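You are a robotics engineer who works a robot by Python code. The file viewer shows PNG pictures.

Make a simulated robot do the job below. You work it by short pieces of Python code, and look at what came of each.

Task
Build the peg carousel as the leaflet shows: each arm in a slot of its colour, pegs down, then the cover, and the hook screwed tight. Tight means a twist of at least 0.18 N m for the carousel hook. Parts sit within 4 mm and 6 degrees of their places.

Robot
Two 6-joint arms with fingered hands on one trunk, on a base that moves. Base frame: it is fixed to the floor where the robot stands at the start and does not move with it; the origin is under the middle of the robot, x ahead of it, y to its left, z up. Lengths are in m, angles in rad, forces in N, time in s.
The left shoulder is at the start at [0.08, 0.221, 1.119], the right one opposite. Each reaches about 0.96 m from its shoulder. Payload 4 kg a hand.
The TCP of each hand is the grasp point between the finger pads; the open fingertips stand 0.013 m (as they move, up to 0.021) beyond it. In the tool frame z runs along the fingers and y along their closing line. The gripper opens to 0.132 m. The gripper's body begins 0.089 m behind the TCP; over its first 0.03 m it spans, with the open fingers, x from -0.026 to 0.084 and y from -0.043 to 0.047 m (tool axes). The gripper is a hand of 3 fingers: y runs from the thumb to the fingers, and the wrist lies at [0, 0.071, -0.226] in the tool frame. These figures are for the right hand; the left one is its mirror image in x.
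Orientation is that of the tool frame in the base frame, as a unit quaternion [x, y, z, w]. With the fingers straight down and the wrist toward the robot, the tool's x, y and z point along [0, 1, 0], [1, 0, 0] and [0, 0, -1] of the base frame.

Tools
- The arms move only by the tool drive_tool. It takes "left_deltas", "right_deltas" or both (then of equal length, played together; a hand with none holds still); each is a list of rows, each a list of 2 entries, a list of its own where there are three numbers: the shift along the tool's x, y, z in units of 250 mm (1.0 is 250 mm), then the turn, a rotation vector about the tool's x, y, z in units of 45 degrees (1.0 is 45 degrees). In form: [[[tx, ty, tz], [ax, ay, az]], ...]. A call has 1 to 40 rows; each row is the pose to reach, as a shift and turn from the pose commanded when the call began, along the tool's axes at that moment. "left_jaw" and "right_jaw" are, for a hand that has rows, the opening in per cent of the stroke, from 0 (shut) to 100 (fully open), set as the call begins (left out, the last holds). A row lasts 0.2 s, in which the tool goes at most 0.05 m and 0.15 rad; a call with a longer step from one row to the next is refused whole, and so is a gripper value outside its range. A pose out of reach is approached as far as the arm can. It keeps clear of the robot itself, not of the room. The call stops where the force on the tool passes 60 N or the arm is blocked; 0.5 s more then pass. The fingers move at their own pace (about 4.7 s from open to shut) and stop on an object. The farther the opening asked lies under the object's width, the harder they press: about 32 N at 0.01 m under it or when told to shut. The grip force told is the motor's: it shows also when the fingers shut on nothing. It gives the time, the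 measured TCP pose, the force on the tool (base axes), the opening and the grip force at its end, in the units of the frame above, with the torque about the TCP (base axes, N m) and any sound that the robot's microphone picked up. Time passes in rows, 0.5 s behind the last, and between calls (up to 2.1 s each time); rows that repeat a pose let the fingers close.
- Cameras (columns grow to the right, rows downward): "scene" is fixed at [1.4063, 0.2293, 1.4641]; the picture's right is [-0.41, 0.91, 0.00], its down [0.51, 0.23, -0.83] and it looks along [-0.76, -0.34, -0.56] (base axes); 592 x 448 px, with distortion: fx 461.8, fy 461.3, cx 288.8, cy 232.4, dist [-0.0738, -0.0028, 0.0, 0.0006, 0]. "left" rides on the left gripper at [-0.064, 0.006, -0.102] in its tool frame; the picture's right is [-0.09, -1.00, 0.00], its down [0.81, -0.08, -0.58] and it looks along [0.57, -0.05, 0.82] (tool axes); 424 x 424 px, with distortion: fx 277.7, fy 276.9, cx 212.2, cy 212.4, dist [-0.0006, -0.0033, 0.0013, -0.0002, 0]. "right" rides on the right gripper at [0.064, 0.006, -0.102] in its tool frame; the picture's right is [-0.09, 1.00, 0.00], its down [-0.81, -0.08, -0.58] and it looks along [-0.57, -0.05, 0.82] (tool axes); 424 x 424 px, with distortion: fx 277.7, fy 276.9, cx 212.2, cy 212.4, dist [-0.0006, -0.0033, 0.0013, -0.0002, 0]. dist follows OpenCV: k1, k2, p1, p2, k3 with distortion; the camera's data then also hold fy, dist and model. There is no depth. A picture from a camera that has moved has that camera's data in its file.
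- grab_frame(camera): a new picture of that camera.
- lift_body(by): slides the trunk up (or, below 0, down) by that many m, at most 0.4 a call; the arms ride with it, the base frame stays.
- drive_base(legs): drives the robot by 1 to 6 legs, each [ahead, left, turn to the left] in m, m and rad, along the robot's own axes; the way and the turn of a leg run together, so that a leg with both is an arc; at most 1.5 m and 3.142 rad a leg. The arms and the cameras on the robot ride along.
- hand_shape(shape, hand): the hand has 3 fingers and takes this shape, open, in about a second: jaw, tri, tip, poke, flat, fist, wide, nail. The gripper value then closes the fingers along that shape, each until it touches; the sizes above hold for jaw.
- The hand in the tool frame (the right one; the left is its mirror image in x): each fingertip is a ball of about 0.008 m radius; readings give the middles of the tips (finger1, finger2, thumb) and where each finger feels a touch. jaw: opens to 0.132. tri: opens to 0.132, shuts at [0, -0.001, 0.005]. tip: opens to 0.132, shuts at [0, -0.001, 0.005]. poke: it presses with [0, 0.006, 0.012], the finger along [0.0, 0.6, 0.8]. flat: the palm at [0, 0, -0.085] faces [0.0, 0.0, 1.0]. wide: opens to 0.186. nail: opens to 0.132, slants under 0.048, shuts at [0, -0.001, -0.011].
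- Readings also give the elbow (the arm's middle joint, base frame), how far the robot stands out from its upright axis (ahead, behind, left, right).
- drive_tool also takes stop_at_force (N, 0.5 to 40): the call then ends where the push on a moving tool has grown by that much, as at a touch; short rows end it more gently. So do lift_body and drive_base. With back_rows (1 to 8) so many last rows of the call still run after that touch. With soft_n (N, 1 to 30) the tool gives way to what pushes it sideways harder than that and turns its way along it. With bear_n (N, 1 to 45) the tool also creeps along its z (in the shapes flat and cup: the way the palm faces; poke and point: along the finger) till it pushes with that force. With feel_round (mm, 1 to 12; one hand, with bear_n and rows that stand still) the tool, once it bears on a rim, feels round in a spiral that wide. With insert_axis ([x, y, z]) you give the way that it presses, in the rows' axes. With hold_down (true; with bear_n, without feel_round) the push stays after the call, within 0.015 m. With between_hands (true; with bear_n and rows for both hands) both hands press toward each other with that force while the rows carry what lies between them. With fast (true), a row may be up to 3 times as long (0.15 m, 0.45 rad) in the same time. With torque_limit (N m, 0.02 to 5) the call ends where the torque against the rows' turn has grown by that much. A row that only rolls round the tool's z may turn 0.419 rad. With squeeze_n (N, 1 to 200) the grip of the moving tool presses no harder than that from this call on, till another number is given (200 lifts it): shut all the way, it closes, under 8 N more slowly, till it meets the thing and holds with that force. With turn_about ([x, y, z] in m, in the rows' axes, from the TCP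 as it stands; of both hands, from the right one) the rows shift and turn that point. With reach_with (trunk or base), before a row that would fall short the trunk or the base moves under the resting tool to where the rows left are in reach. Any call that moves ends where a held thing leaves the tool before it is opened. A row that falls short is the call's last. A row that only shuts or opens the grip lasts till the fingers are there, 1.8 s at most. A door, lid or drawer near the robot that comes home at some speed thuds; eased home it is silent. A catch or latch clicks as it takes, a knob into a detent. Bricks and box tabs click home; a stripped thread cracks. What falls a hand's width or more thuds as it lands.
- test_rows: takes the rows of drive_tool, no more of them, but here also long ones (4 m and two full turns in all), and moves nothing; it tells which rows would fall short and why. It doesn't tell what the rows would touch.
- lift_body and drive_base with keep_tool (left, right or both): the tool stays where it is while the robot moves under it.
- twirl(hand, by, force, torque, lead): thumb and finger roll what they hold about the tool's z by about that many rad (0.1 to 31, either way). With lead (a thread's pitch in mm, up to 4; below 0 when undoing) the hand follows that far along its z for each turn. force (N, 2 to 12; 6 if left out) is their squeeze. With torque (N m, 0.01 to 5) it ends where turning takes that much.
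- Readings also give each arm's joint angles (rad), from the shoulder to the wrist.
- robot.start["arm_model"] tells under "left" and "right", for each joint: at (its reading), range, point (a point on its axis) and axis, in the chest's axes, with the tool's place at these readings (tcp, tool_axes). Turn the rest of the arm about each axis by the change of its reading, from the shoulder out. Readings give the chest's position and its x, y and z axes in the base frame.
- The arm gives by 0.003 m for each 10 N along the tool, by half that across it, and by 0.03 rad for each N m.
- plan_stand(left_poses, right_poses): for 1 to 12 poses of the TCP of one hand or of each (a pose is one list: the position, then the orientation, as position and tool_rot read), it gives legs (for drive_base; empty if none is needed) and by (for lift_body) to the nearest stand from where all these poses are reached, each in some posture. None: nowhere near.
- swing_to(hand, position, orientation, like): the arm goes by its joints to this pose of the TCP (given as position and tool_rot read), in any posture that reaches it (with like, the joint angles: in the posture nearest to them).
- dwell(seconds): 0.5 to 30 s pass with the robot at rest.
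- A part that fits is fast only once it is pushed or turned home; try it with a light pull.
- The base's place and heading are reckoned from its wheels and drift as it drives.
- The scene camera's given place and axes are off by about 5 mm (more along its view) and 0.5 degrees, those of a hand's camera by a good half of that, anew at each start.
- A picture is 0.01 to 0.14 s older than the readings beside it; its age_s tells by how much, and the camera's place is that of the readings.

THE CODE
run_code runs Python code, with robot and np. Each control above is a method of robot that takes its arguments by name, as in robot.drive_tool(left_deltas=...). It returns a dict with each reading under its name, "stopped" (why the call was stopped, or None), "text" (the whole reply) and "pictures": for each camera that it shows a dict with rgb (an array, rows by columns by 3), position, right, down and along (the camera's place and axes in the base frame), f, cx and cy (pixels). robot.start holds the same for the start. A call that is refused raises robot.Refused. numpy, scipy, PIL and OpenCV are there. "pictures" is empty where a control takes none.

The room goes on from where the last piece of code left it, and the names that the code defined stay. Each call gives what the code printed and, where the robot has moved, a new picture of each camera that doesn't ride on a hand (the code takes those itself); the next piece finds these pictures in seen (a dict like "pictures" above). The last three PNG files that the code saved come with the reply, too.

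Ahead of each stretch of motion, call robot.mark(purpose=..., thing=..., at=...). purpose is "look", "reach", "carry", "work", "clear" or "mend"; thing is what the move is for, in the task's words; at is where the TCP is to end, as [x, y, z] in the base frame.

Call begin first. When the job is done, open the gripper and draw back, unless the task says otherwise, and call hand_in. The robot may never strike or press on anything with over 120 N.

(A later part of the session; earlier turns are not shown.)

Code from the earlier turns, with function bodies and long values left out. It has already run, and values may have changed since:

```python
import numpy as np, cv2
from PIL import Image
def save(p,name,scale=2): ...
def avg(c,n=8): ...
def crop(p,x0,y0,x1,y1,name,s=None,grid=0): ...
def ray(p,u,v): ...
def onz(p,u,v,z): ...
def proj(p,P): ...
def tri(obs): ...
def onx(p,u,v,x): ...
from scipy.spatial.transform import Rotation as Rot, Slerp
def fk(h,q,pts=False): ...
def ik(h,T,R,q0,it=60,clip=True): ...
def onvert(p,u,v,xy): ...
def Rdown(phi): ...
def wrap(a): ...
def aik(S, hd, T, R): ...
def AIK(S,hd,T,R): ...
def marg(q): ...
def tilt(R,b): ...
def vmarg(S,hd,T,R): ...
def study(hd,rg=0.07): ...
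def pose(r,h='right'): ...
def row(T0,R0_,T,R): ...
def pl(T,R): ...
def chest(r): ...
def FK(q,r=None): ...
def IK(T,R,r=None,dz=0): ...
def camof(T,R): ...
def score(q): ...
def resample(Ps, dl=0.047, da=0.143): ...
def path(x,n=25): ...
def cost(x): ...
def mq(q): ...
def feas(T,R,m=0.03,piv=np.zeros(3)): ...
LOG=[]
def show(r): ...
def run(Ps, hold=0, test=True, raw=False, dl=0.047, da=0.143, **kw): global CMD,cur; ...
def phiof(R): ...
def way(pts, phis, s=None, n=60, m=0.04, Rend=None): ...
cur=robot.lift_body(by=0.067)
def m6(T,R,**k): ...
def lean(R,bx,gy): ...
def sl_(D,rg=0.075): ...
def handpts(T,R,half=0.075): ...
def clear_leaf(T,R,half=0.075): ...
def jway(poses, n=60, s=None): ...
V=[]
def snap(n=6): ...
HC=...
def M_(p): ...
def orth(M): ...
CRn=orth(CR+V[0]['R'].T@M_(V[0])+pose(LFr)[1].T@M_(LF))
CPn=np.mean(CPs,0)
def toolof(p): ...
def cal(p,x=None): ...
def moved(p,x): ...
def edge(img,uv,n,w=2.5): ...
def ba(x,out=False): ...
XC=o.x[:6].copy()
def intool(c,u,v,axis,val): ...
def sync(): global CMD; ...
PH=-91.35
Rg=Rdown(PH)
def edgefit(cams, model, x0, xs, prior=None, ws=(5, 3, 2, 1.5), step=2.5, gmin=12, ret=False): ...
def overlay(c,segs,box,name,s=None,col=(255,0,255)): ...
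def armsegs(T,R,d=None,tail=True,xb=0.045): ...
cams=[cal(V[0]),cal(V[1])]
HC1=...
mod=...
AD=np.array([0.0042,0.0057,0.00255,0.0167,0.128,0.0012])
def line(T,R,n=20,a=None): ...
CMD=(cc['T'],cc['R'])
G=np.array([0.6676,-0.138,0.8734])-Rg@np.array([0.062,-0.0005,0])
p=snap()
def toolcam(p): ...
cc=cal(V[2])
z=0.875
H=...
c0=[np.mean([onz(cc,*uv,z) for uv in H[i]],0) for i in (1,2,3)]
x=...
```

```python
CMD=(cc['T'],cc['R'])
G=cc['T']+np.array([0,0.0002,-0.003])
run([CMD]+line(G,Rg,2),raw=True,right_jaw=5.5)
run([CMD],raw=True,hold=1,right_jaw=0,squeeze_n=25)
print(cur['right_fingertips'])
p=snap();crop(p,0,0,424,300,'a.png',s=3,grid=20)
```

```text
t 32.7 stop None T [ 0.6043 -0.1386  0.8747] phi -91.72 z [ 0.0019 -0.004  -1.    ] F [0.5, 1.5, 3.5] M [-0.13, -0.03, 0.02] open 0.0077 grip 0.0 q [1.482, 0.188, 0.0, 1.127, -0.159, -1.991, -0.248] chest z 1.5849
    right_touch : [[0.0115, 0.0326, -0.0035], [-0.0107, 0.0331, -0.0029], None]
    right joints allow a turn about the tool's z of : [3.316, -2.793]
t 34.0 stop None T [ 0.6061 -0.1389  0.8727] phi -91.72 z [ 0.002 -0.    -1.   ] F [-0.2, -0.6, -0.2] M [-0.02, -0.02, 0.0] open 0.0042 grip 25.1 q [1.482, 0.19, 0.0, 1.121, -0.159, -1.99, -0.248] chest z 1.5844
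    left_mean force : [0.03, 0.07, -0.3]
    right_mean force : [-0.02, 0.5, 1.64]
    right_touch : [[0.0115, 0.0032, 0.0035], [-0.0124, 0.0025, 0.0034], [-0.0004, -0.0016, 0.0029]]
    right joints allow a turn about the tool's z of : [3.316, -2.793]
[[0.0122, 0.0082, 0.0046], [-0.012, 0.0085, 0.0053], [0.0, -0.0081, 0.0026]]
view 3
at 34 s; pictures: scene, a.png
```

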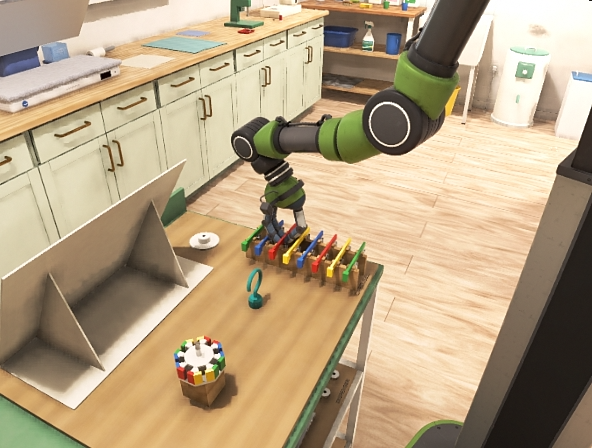

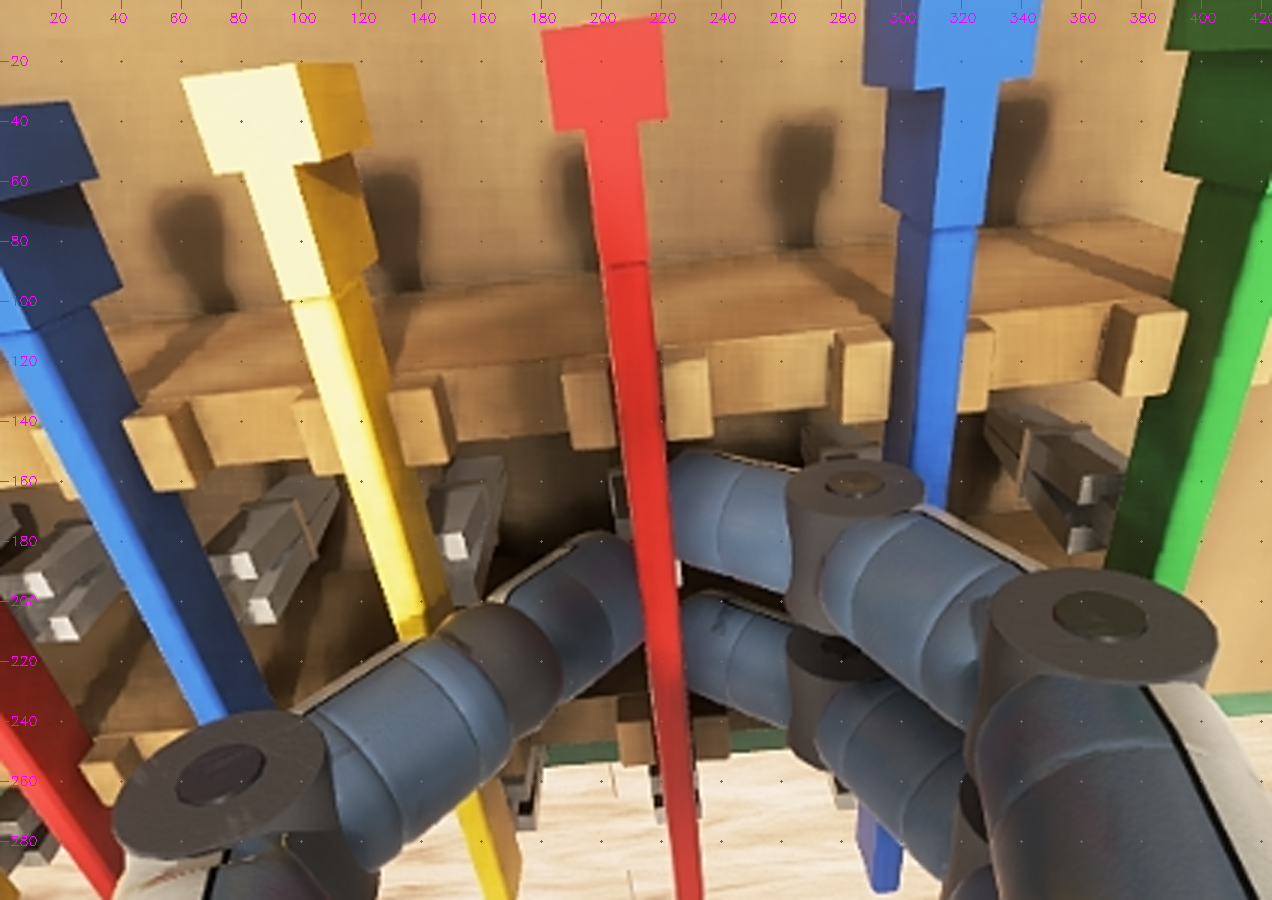

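```python
HUB=np.array([0.9975,-0.1065,0.897]);HA=-1.5;RP=0.028
def pocket(D):
    a=np.radians(180+HA+D);return HUB+RP*np.array([np.cos(a),np.sin(a),0]),Rdown(-90+HA+D)
HOOK=np.array([0.771,-0.127])
def armpts(T,R):
    a=np.array([(0.066,0,0.02),(0.045,0,0.02),(0.002,-.004,0.062),(-0.058,-.004,0.062),(0.002,0,0.035),(-0.058,0,0.035),(-0.068,0,0.01),(0.025,0,0.01),(-0.03,0,0.01)]);return T+a@R.T
def clear_hook(T,R,held=True):
    Pp,rr=handpts(T,R,0.012)
    if held:Pp=np.vstack([Pp,armpts(T,R)]);rr=np.r_[rr,[0.007]*9]
    d=np.maximum(0,np.abs(Pp-[HOOK[0],HOOK[1],0.85])-[0.028,0.01,0.055]);return (np.linalg.norm(d,axis=1)-rr).min()
def report(W,held=True):
    print('leaf',round(min(clear_leaf(*p,0.012) for p in W),3),'hook',round(min(clear_hook(*p,held) for p in W),3),'margin',round(min(mq(IK(*p)) for p in W),3),'zmin',round(min(p[0][2] for p in W),3))
Pk,Rk=pocket(0);Th=Pk-Rk@np.array([0.062,0,0])+[0,0,0.03]
robot.mark(purpose='carry',thing='first red arm',at=list(map(float,Th-[0,0,0.03])))
G=CMD[0].copy()
wp=[feas(G+[0,0,0.03],Rg,0.015),feas(G+[0.002,0,0.062],Rg,0.02),feas((0.70,-0.13,0.985),Rg,0.03),feas((0.83,-0.112,0.98),Rg,0.03),feas(Th,Rk,0.015)]
print([w[2] for w in wp])
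W=jway([w[:2] for w in wp],n=100);report(W)
for T,R in W[::8]:print(T,armpts(T,R)[2:4].ravel(),round(clear_hook(T,R),3))
```

```text
[np.float64(8.75), np.float64(15.75), np.float64(25.0), np.float64(23.0), np.float64(9.25)]
leaf 0.079 hook -0.003 margin 0.015 zmin 0.875
[ 0.6045 -0.1396  0.8749] [ 0.6066 -0.1362  0.8129  0.5466 -0.1348  0.8129] 0.066
[ 0.6042 -0.1397  0.8887] [ 0.6062 -0.1411  0.8266  0.5462 -0.1397  0.8266] 0.066
[ 0.6046 -0.1395  0.9058] [ 0.6065 -0.1456  0.8439  0.5465 -0.1442  0.8439] 0.066
[ 0.6048 -0.1403  0.9263] [ 0.6065 -0.1513  0.8651  0.5465 -0.1498  0.8652] 0.066
[ 0.6147 -0.1378  0.9461] [ 0.6163 -0.1532  0.8859  0.5563 -0.1518  0.886 ] 0.06
[ 0.648  -0.1342  0.9682] [ 0.6491 -0.1539  0.9092  0.5891 -0.1525  0.9097] 0.046
[ 0.6881 -0.1302  0.9837] [ 0.6894 -0.1526  0.9258  0.6294 -0.1512  0.926 ] 0.053
[ 0.726  -0.1302  0.9847] [ 0.7276 -0.1527  0.9268  0.6676 -0.1513  0.9267] 0.024
[ 0.7704 -0.126   0.9836] [ 0.7717 -0.1481  0.9255  0.7117 -0.1468  0.9257] 0.016
[ 0.8117 -0.117   0.9815] [ 0.8128 -0.1382  0.9232  0.7528 -0.1369  0.9235] 0.012
[ 0.842  -0.1094  0.9768] [ 0.8439 -0.129   0.9179  0.7839 -0.1276  0.9175] 0.006
[ 0.8713 -0.1053  0.9584] [ 0.8734 -0.1205  0.8981  0.8134 -0.1191  0.8977] 0.007
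[ 0.8987 -0.1038  0.9349] [ 0.9006 -0.1125  0.8733  0.8406 -0.1111  0.8733] 0.033
at 34 s; pictures: none, as the robot has not moved
```

```python
wp=[feas(G+[0,0,0.03],Rg,0.015),feas(G+[0.002,0,0.062],Rg,0.02),feas((0.71,-0.14,0.985),Rg,0.03),feas((0.86,-0.132,0.985),Rg,0.03),feas(Th,Rk,0.015)]
W=jway([w[:2] for w in wp],n=100);report(W)
def timed(W,v0=0.012,v1=0.01,vmax=0.04,da=0.14,acc=0.01):
    # rows with a gentle start and end
    Ps=[CMD]+list(W);c=[0]
    for (a,A),(b,B) in zip(Ps[:-1],Ps[1:]):
        c.append(c[-1]+max(np.linalg.norm(b-a),np.linalg.norm(Rot.from_matrix(A.T@B).as_rotvec())/da*vmax,1e-7))
    c=np.array(c)
    for n in range(1,200):
        i=np.arange(n);st=np.minimum(vmax,np.minimum(v0+acc*i,v1+acc*(n-1-i)))
        if st.sum()>=c[-1]:break
    s=np.cumsum(st)*c[-1]/st.sum();Ts=np.array([p[0] for p in Ps]);sl=Slerp(c,Rot.from_matrix([p[1] for p in Ps]))
    return [(np.array([np.interp(x,c,Ts[:,k]) for k in range(3)]),sl(min(x,c[-1])).as_matrix()) for x in s]
assert min(clear_hook(*p) for p in W)>0.012
run(timed(W,acc=0.007),raw=True)
print(cur['right_fingertips'])
p=snap();crop(p,0,0,424,320,'a.png',s=3,grid=20)
S4=avg('scene',8);crop(S4,160,270,280,390,'b.png',grid=10)
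```

```text
leaf 0.079 hook 0.018 margin 0.015 zmin 0.875
t 37.5 stop None T [ 0.9085 -0.1046  0.9267] phi -91.62 z [-0.0022 -0.1594 -0.9872] F [-0.4, -0.3, -0.3] M [0.0, 0.01, 0.03] open 0.0043 grip 24.9 q [0.709, 0.04, 0.0, 1.499, 0.295, -1.991, 0.597] chest z 1.5845
    right_touch : [[0.0106, 0.003, 0.0037], [-0.0116, 0.003, 0.0034], [0.0007, -0.0031, 0.0046]]
    right joints allow a turn about the tool's z of : [2.269, 0.0]
[[0.0121, 0.0077, 0.0028], [-0.012, 0.0079, 0.0039], [0.0002, -0.0083, 0.0026]]
view 4
at 37 s; pictures: scene, a.png, b.png
```

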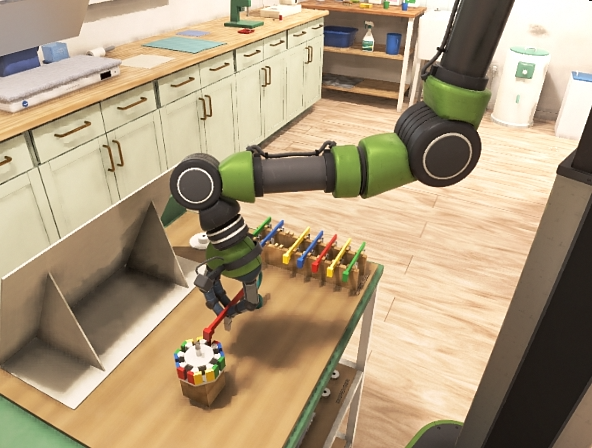

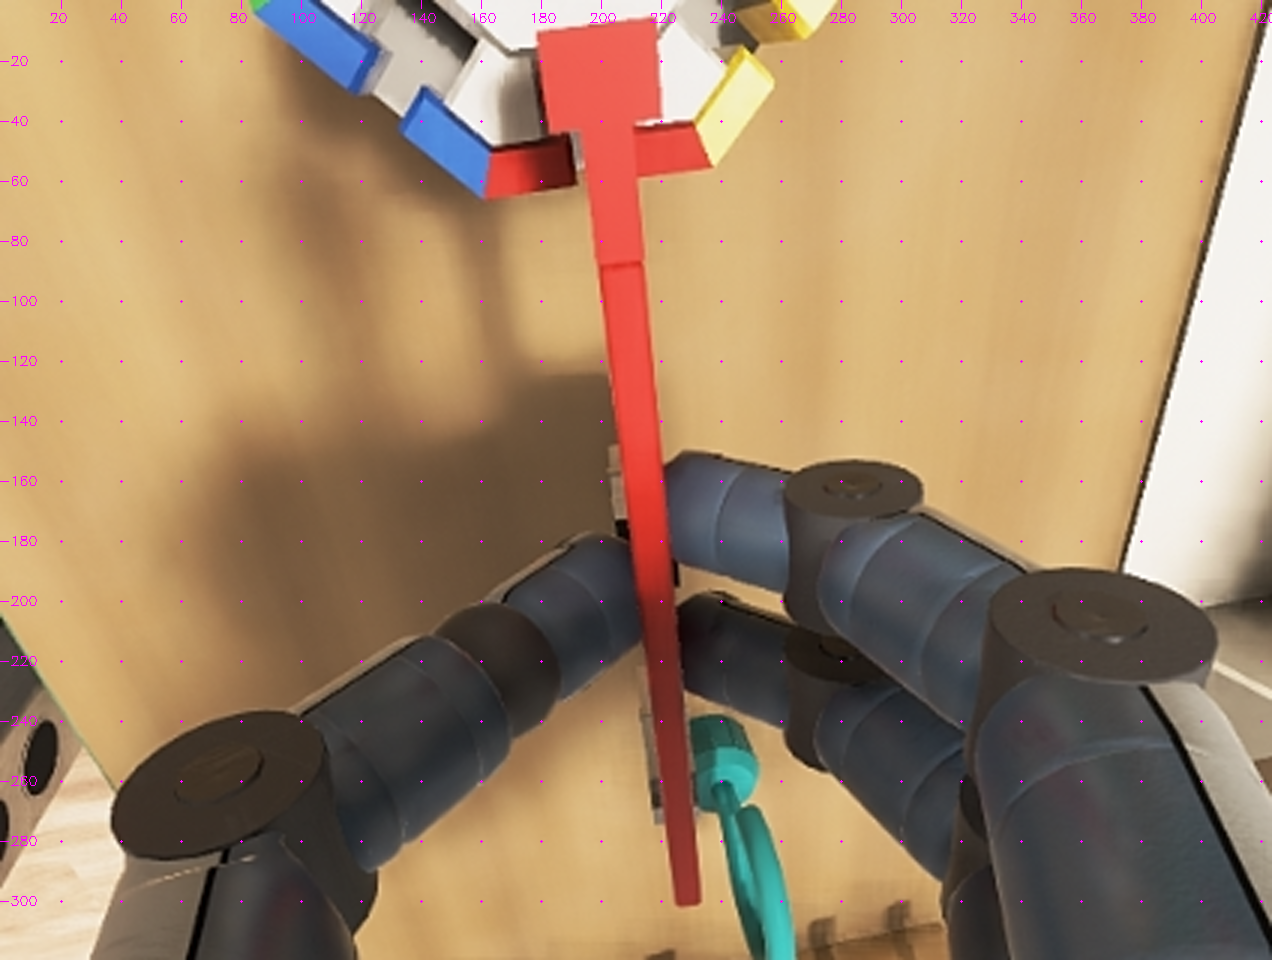

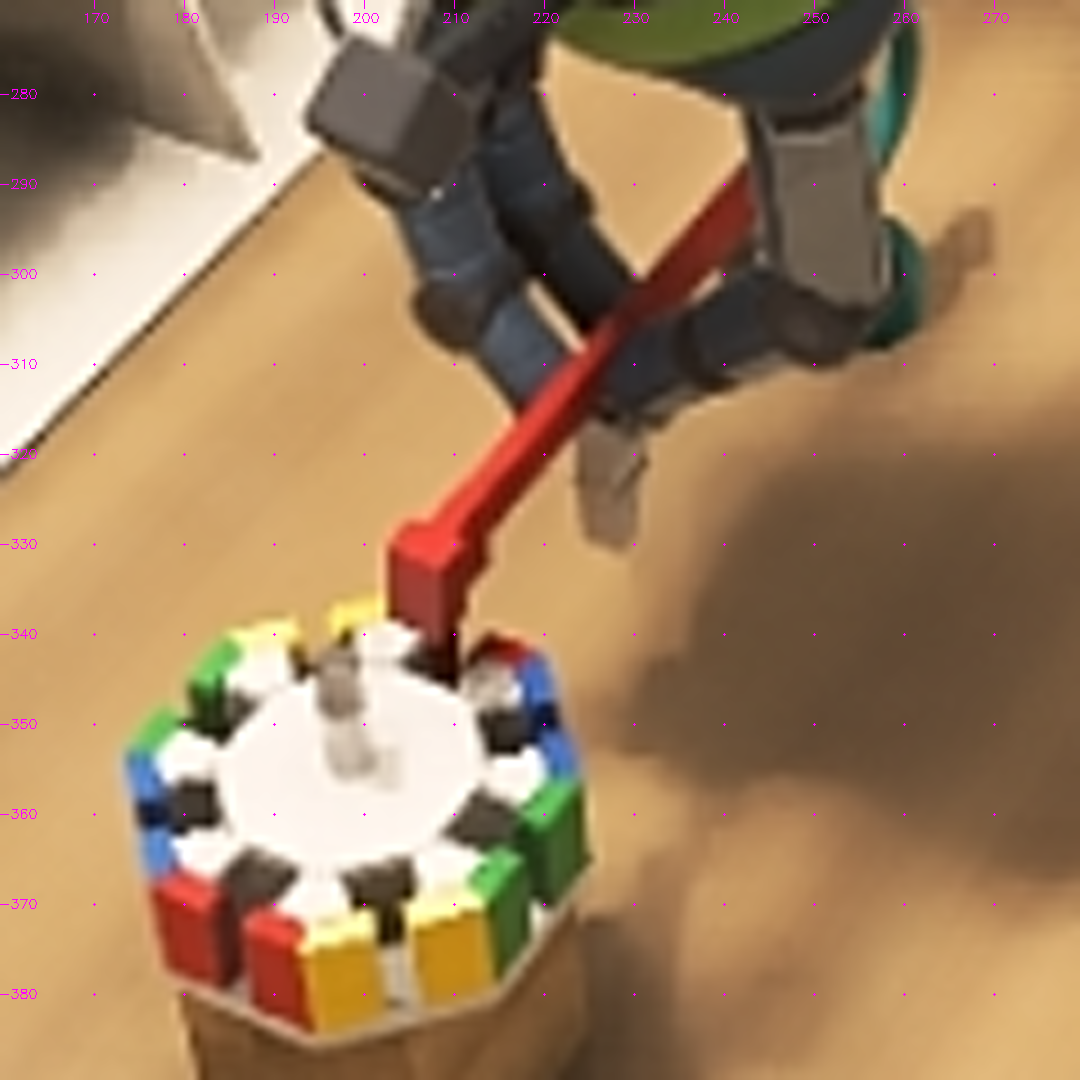

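```python
p=V[4]
crop(p,75,0,195,80,'a.png',s=11,grid=10);crop(p,180,0,290,80,'b.png',s=11,grid=10)
ims=[cv2.resize(V[k]['rgb'][135:310,190:245],None,fx=7,fy=7,interpolation=cv2.INTER_CUBIC) for k in (2,3,4)]
Image.fromarray(np.hstack(ims)).save('c.png')
```

```text
at 37 s; pictures: a.png, b.png, c.png
```

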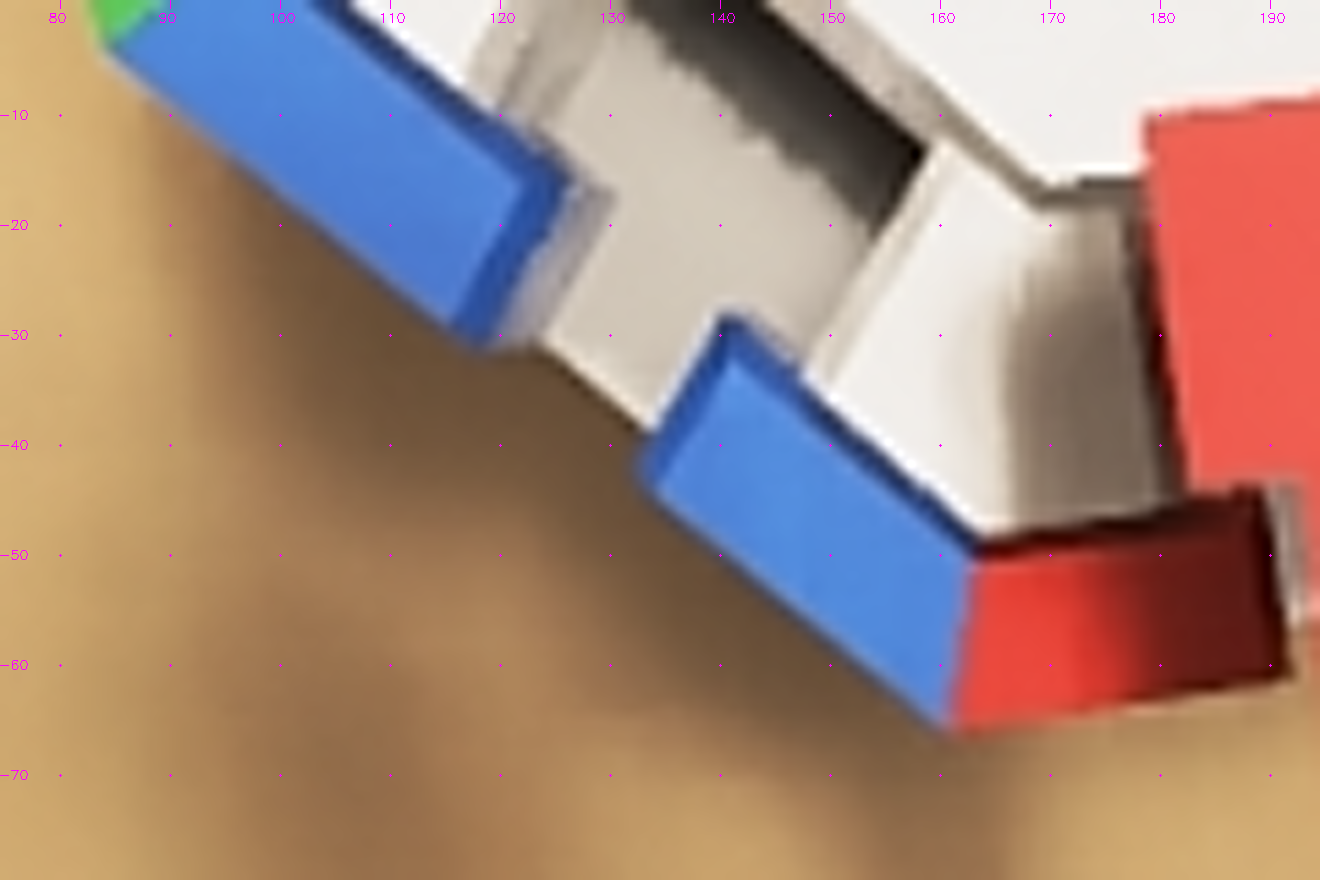

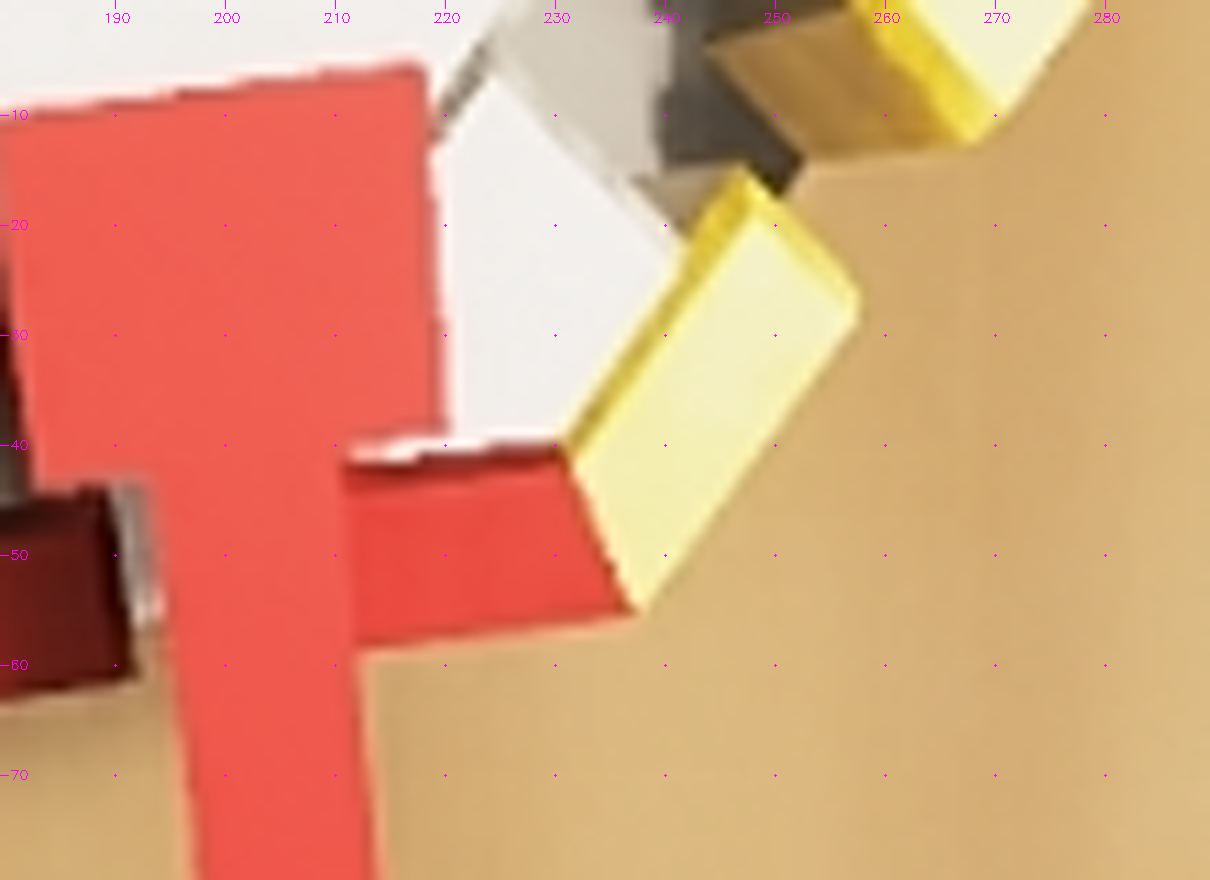

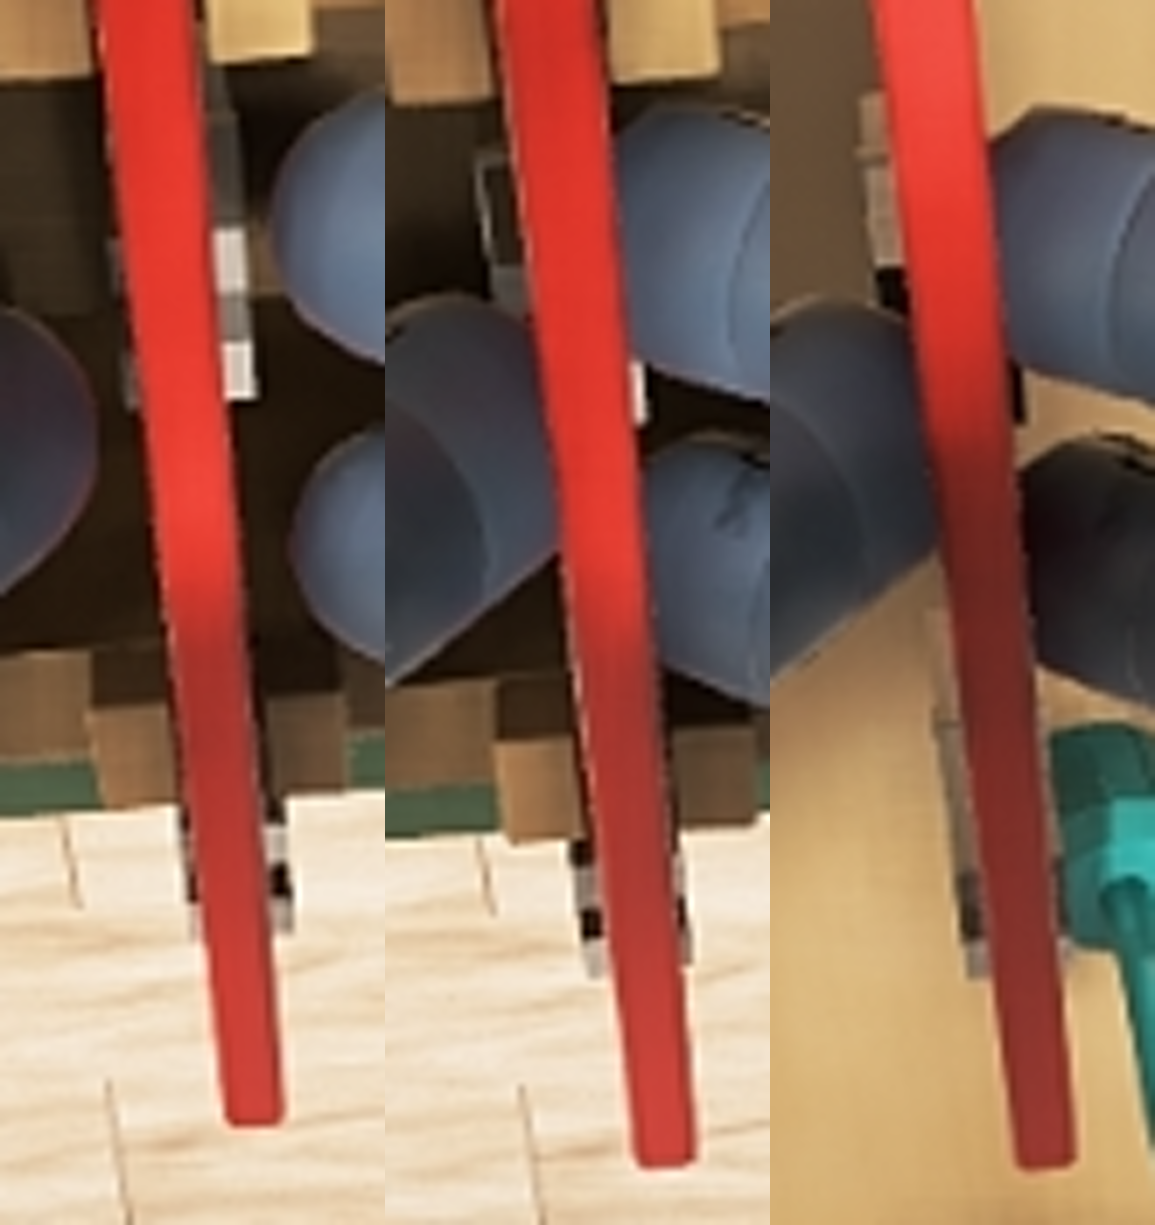

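```python
cc=cal(V[4]);z=0.897
pts=dict(c0=(84.3,4.3),c1=(160.8,66.2),c2=(237.5,55.3),i1=(163.2,50.8),i2=(231.3,42),b_o=(115.3,29),b_i=(122.2,16.2),b2_o=(134.4,44.5),b2_i=(141.4,31.6),y_o=(257.6,29),y_i=(248.4,18.6),y2_o=(270.6,10.6),core=(169.8,16.4),w1=(160,12),w2=(150,34.5))
Q_={k:onz(cc,*v,z) for k,v in pts.items()}
side=np.linalg.norm(Q_['c1']-Q_['c2']);print(side,np.linalg.norm(Q_['c1']-Q_['c0']),'apothem',side/2/np.tan(np.pi/8))
t8=np.tan(np.pi/8)
def hubsegs(C,ang,A=0.038,t=0.0053,g=0.0046,faces=range(8),skip=None,mit=True):
    S=[]
    for k in faces:
        a=ang+k*np.pi/4;e=np.array([np.cos(a),np.sin(a),0]);f=np.array([-np.sin(a),np.cos(a),0])
        for s in (-1,1):
            S.append([C+A*e+s*(g+(0.003 if k==skip else 0))*f,C+A*e+s*A*t8*f])
        if mit:S.append([C+A*(e+t8*f),C+(A-t)*(e+t8*f)])
    return S
mid=(Q_['c1']+Q_['c2'])/2;A0=side/2/t8
mh=lambda x,k:hubsegs(np.array([x[0],x[1],z]),x[2],x[3],faces=(-1,0,1),skip=0)
xh=edgefit([cc],mh,[mid[0]+A0,mid[1]-0.001,np.radians(178.5),A0],[.01,.01,.1,.01],ws=(3,2,1.5));print(xh,np.degrees(xh[2]))
C=np.array([xh[0],xh[1],z])
for k,q in Q_.items():
    a=xh[2]+{'b':np.pi/4,'y':-np.pi/4,'w':np.pi/4}.get(k[0],0);d=q-C;print(k,round(d[0]*np.cos(a)+d[1]*np.sin(a),4),round(-d[0]*np.sin(a)+d[1]*np.cos(a),4))
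a=xh[2]+np.pi/4
for k,uv,dz in [('ch1',(126.5,15.3),.0025),('ch2',(140.6,27.6),.0025),('ch1o',(118.5,31.5),.0025),('ch2o',(132.3,42.3),.0025),('fl',(123.5,30.7),.02),('fl2',(130.5,17),.02),('corech',(169,18.7),.0025),('wch',(158.8,13.5),.0025)]:
    d=onz(cc,*uv,z-dz)-C;print(k,round(d[0]*np.cos(a)+d[1]*np.sin(a),4),round(-d[0]*np.sin(a)+d[1]*np.cos(a),4))
ct=toolcam(V[4])
def armR(x): return (Rot.from_rotvec([0,0,x[5]])*Rot.from_rotvec([0,x[4],0])*Rot.from_rotvec([x[3],0,0])).as_matrix()
ma=lambda x,k:armsegs(x[:3],armR(x),xb=0.04)
xa=edgefit([ct],ma,[0.0625,0,-0.0015,np.radians(3.8),0,0],[.005,.005,.005,.002,.05,.05],ws=(4,2,1.5));print(xa[:3],np.degrees(xa[3:]))
overlay(cc,{(255,0,255):mh(xh,0),(0,255,255):list(np.array(ma(xa,0))@cc['R'].T+cc['T'])},(70,0,300,310),'a.png',s=4)
print(cc['T'],'head',cc['T']+cc['R']@xa[:3])
```

```text
0.03227552900411214 0.03226550682220622 apothem 0.03896000992724686
fit n 69 rms px 0.13
[ 0.9961 -0.108   3.1177  0.039 ] 178.62822382596946
c0 0.0163 -0.0388
c1 0.0392 -0.016
c2 0.0389 0.0162
i1 0.0338 -0.014
i2 0.0339 0.0139
b_o -0.0039 -0.0389
b_i -0.0039 -0.0338
b2_o 0.0042 -0.0389
b2_i 0.004 -0.0336
y_o 0.0039 0.0393
y_i 0.0038 0.0339
y2_o -0.0038 0.0391
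core 0.0229 -0.0093
w1 0.0061 -0.0239
w2 0.007 -0.0324
ch1 -0.0031 -0.0327
ch2 0.003 -0.0328
ch1o -0.0028 -0.0391
ch2o 0.0031 -0.039
fl -0.0027 -0.039
fl2 -0.0029 -0.0328
corech 0.0099 -0.0235
wch 0.006 -0.0246
fit n 135 rms px 0.23
[ 0.0624 -0.0003 -0.0038] [ 3.7979 -0.1812 -0.2941]
[ 0.9073 -0.1042  0.9271] head [ 0.9697 -0.1051  0.9309]
at 37 s; pictures: a.png
```

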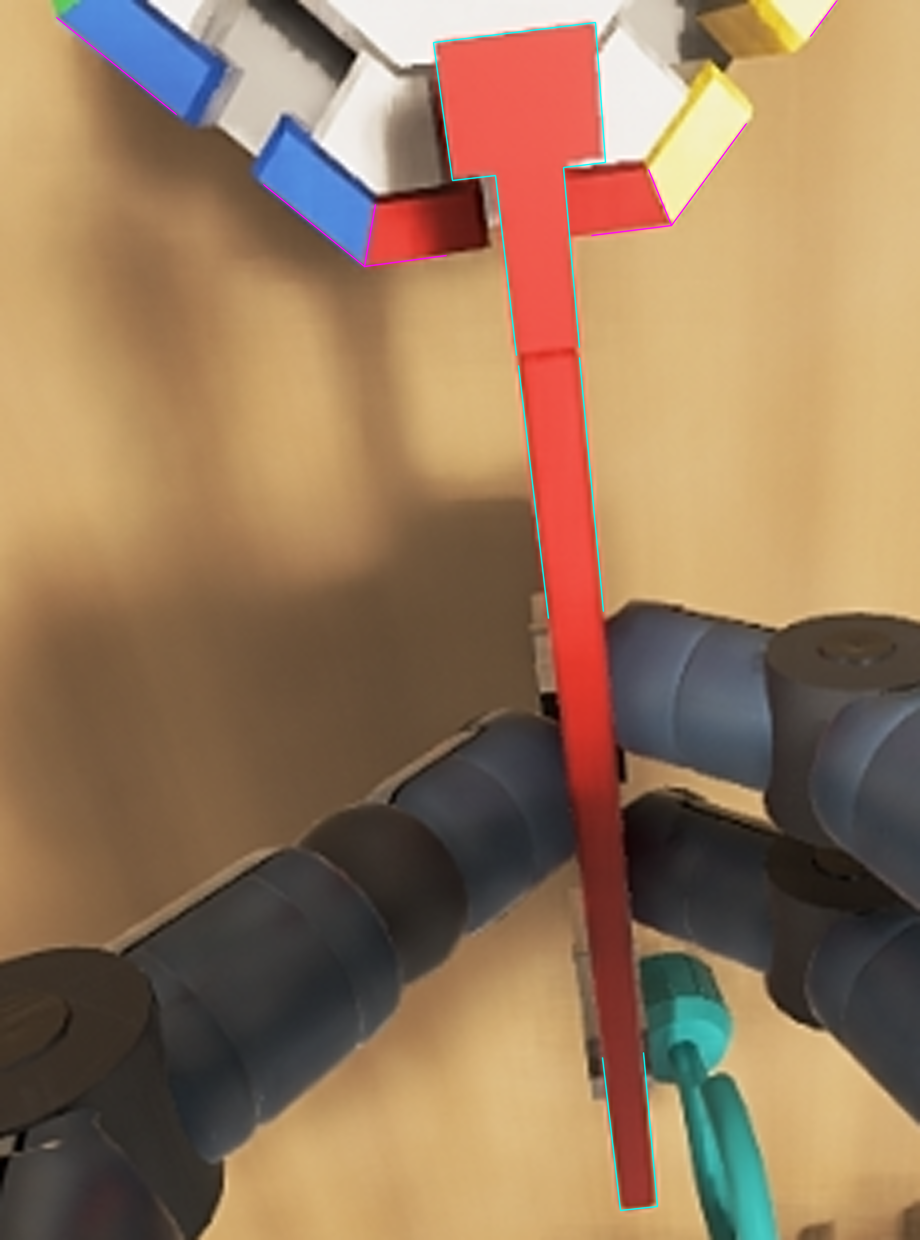

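```python
RP=0.0283;HH=0.02
def target(xh,xa,h,zh=0.897,extra=0):
    # tool pose that puts the head's foot h above the hub top, over the pocket; extra: further lean (deg) about the foot
    e=np.array([np.cos(xh[2]),np.sin(xh[2]),0]);foot=np.array([xh[0],xh[1],zh+h])+RP*e
    Ra=tilt(Rdown(np.degrees(xh[2])-270),-extra);R=Ra@armR(xa).T
    return foot-R@(xa[:3]+armR(xa)@[0,0,HH]),R
for h in [0.004,0.002,0,-0.005,-0.02]:print(h,target(xh,xa,h)[0],m6(*target(xh,xa,h)))
CMD=(cc['T'],cc['R'])
tg=target(xh,xa,0.0025,extra=1.0);print(m6(*tg))
run(line(*tg),dl=0.005,da=0.03,stop_at_force=3)
def measure(xh0,xa0,zh=0.897,freeA=False,name='a.png',faces=(-1,0,1)):
    p=snap();cc=cal(p);ct=toolcam(p)
    mh=lambda x,k:hubsegs(np.array([x[0],x[1],x[3]]),x[2],0.039,faces=faces,skip=0)
    xh=edgefit([cc],mh,[*xh0[:3],zh],[.01,.01,.05,.003],ws=(7,5,3,2,1.5))
    xa=edgefit([ct],ma,xa0,[.005,.005,.005,.002,.05,.05],ws=(5,3,2,1.5))
    foot=cc['T']+cc['R']@(xa[:3]+armR(xa)@[0,0,HH]);e=np.array([np.cos(xh[2]),np.sin(xh[2]),0]);Rk=Rdown(np.degrees(xh[2])-270)
    err=Rk.T@(foot-np.array([xh[0],xh[1],xh[3]])-RP*e)
    print('hub',xh[[0,1,3]],round(np.degrees(xh[2]),2),'arm',xa[:3],np.degrees(xa[3:]).round(2),'foot err mm (in, side, down)',(err*1000).round(2),'ang',np.degrees(Rot.from_matrix(Rk.T@cc['R']@armR(xa)).as_rotvec()).round(2))
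    overlay(cc,{(255,0,255):mh(xh,0),(0,255,255):list(np.array(ma(xa,0))@cc['R'].T+cc['T'])},(70,0,340,310),name,s=4)
    return cc,xh,xa
cc,xh,xa=measure(xh,xa)
```

```text
0.004 [ 0.9054 -0.1061  0.917 ] -0.019906525727773072
0.002 [ 0.9054 -0.1061  0.915 ] -0.014036812708606128
0 [ 0.9054 -0.1061  0.913 ] -0.008147568072934153
-0.005 [ 0.9054 -0.1061  0.908 ] 0.00666441429871556
-0.02 [ 0.9054 -0.1061  0.893 ] 0.051942131289197224
-0.004200790701189838
t 38.5 stop None T [ 0.9051 -0.1053  0.9168] phi -91.62 z [ 0.0028 -0.084  -0.9965] F [0.3, 0.8, -0.1] M [0.04, 0.0, 0.0] open 0.0043 grip 24.7 q [0.738, 0.091, 0.0, 1.396, 0.323, -2.014, 0.569] chest z 1.5845
    right_touch : [[0.0111, 0.0031, 0.0036], [-0.0116, 0.0029, 0.0035], [-0.0003, -0.0031, 0.0042]]
    right joints allow a turn about the tool's z of : [2.443, 0.0]
view 5
fit n 70 rms px 0.13
fit n 135 rms px 0.23
hub [ 0.9969 -0.1076  0.8978] 178.56 arm [ 0.0625 -0.0004 -0.003 ] [ 3.8  -0.54 -0.31] foot err mm (in, side, down) [ 0.5  -0.35 -1.43] ang [-0.98 -0.37 -0.04]
at 39 s; pictures: scene, a.png
```

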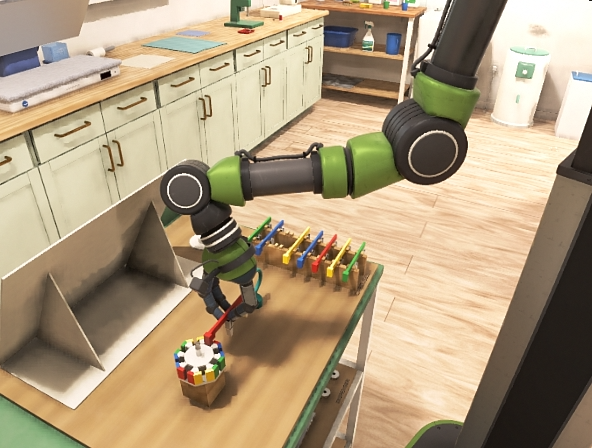

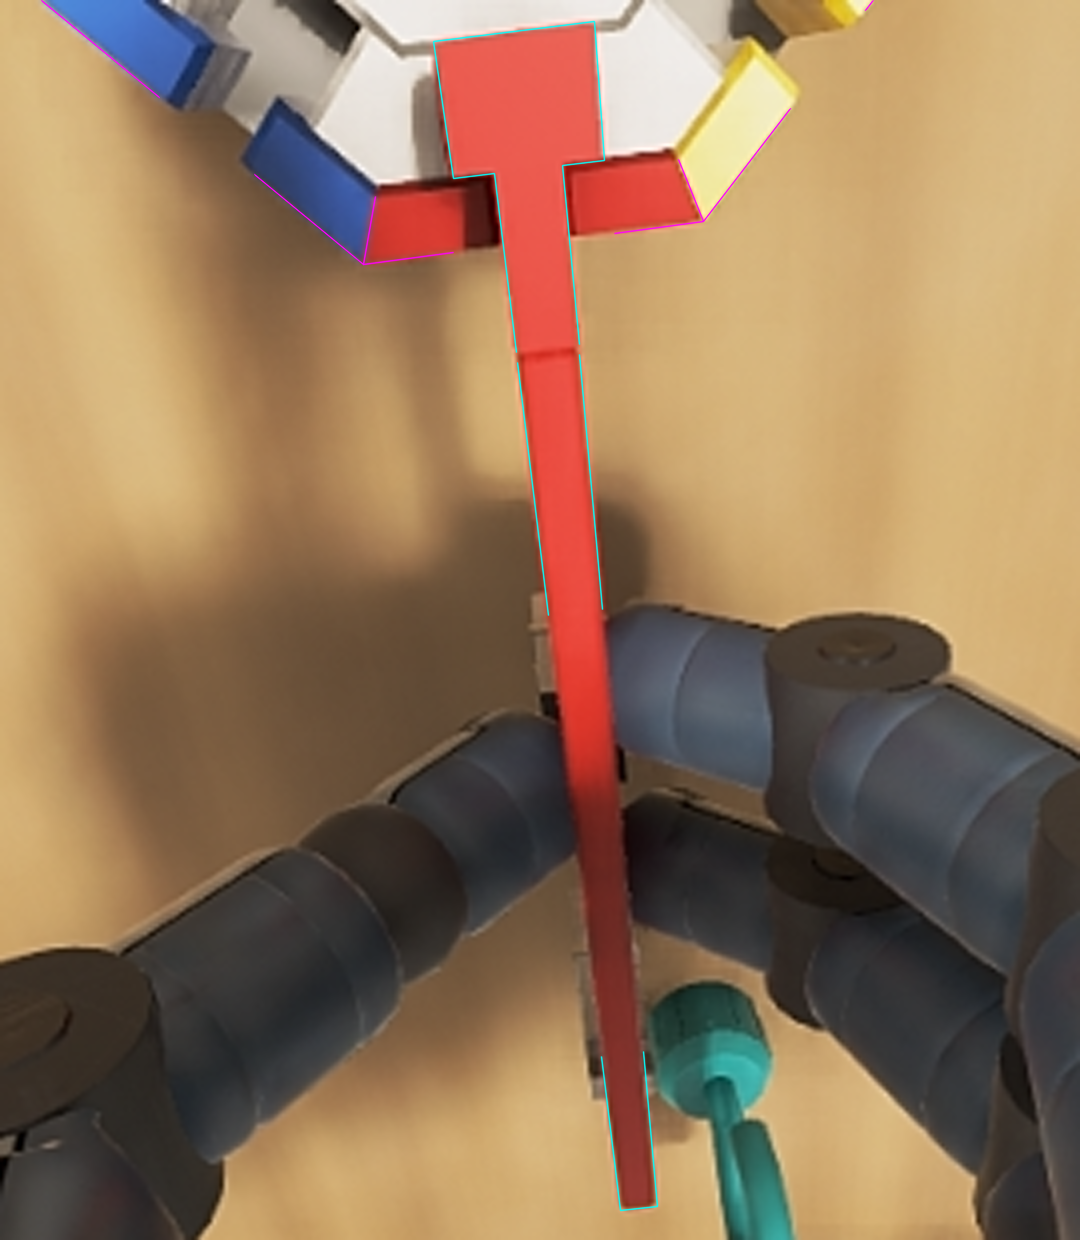

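```python
CMD=(cc['T'],cc['R'])
Ps=[target(xh,xa,h,xh[3],e) for h,e in [(0.0005,1.0),(-0.002,0.7),(-0.005,0.3),(-0.009,0),(-0.013,0),(-0.017,0),(-0.0195,0),(-0.0215,0)]]
run(Ps,raw=True,stop_at_force=3)
cc,xh,xa=measure(xh,xa,xh[3])
S4=avg('scene',8);crop(S4,160,280,280,400,'b.png',grid=10)
```

```text
t 40.5 stop None T [ 0.9057 -0.1056  0.8936] phi -91.86 z [ 0.0109 -0.0662 -0.9977] F [0.3, -0.5, 0.4] M [-0.01, -0.04, -0.01] open 0.004 grip 24.9 q [0.75, 0.115, 0.0, 1.293, 0.323, -1.955, 0.531] chest z 1.5846
    right_touch : [[0.0109, 0.0028, 0.0034], [-0.0116, 0.0026, 0.0043], [0.0006, -0.0029, 0.0038]]
    right joints allow a turn about the tool's z of : [2.443, -0.175]
view 6
fit n 74 rms px 0.13
fit n 137 rms px 0.38
hub [ 0.9976 -0.1087  0.8971] 178.53 arm [ 0.0627 -0.0001 -0.009 ] [ 3.79  2.29 -0.17] foot err mm (in, side, down) [ 1.04 -0.41 15.67] ang [ 0.05  3.05 -0.12]
at 40 s; pictures: scene, a.png, b.png
```

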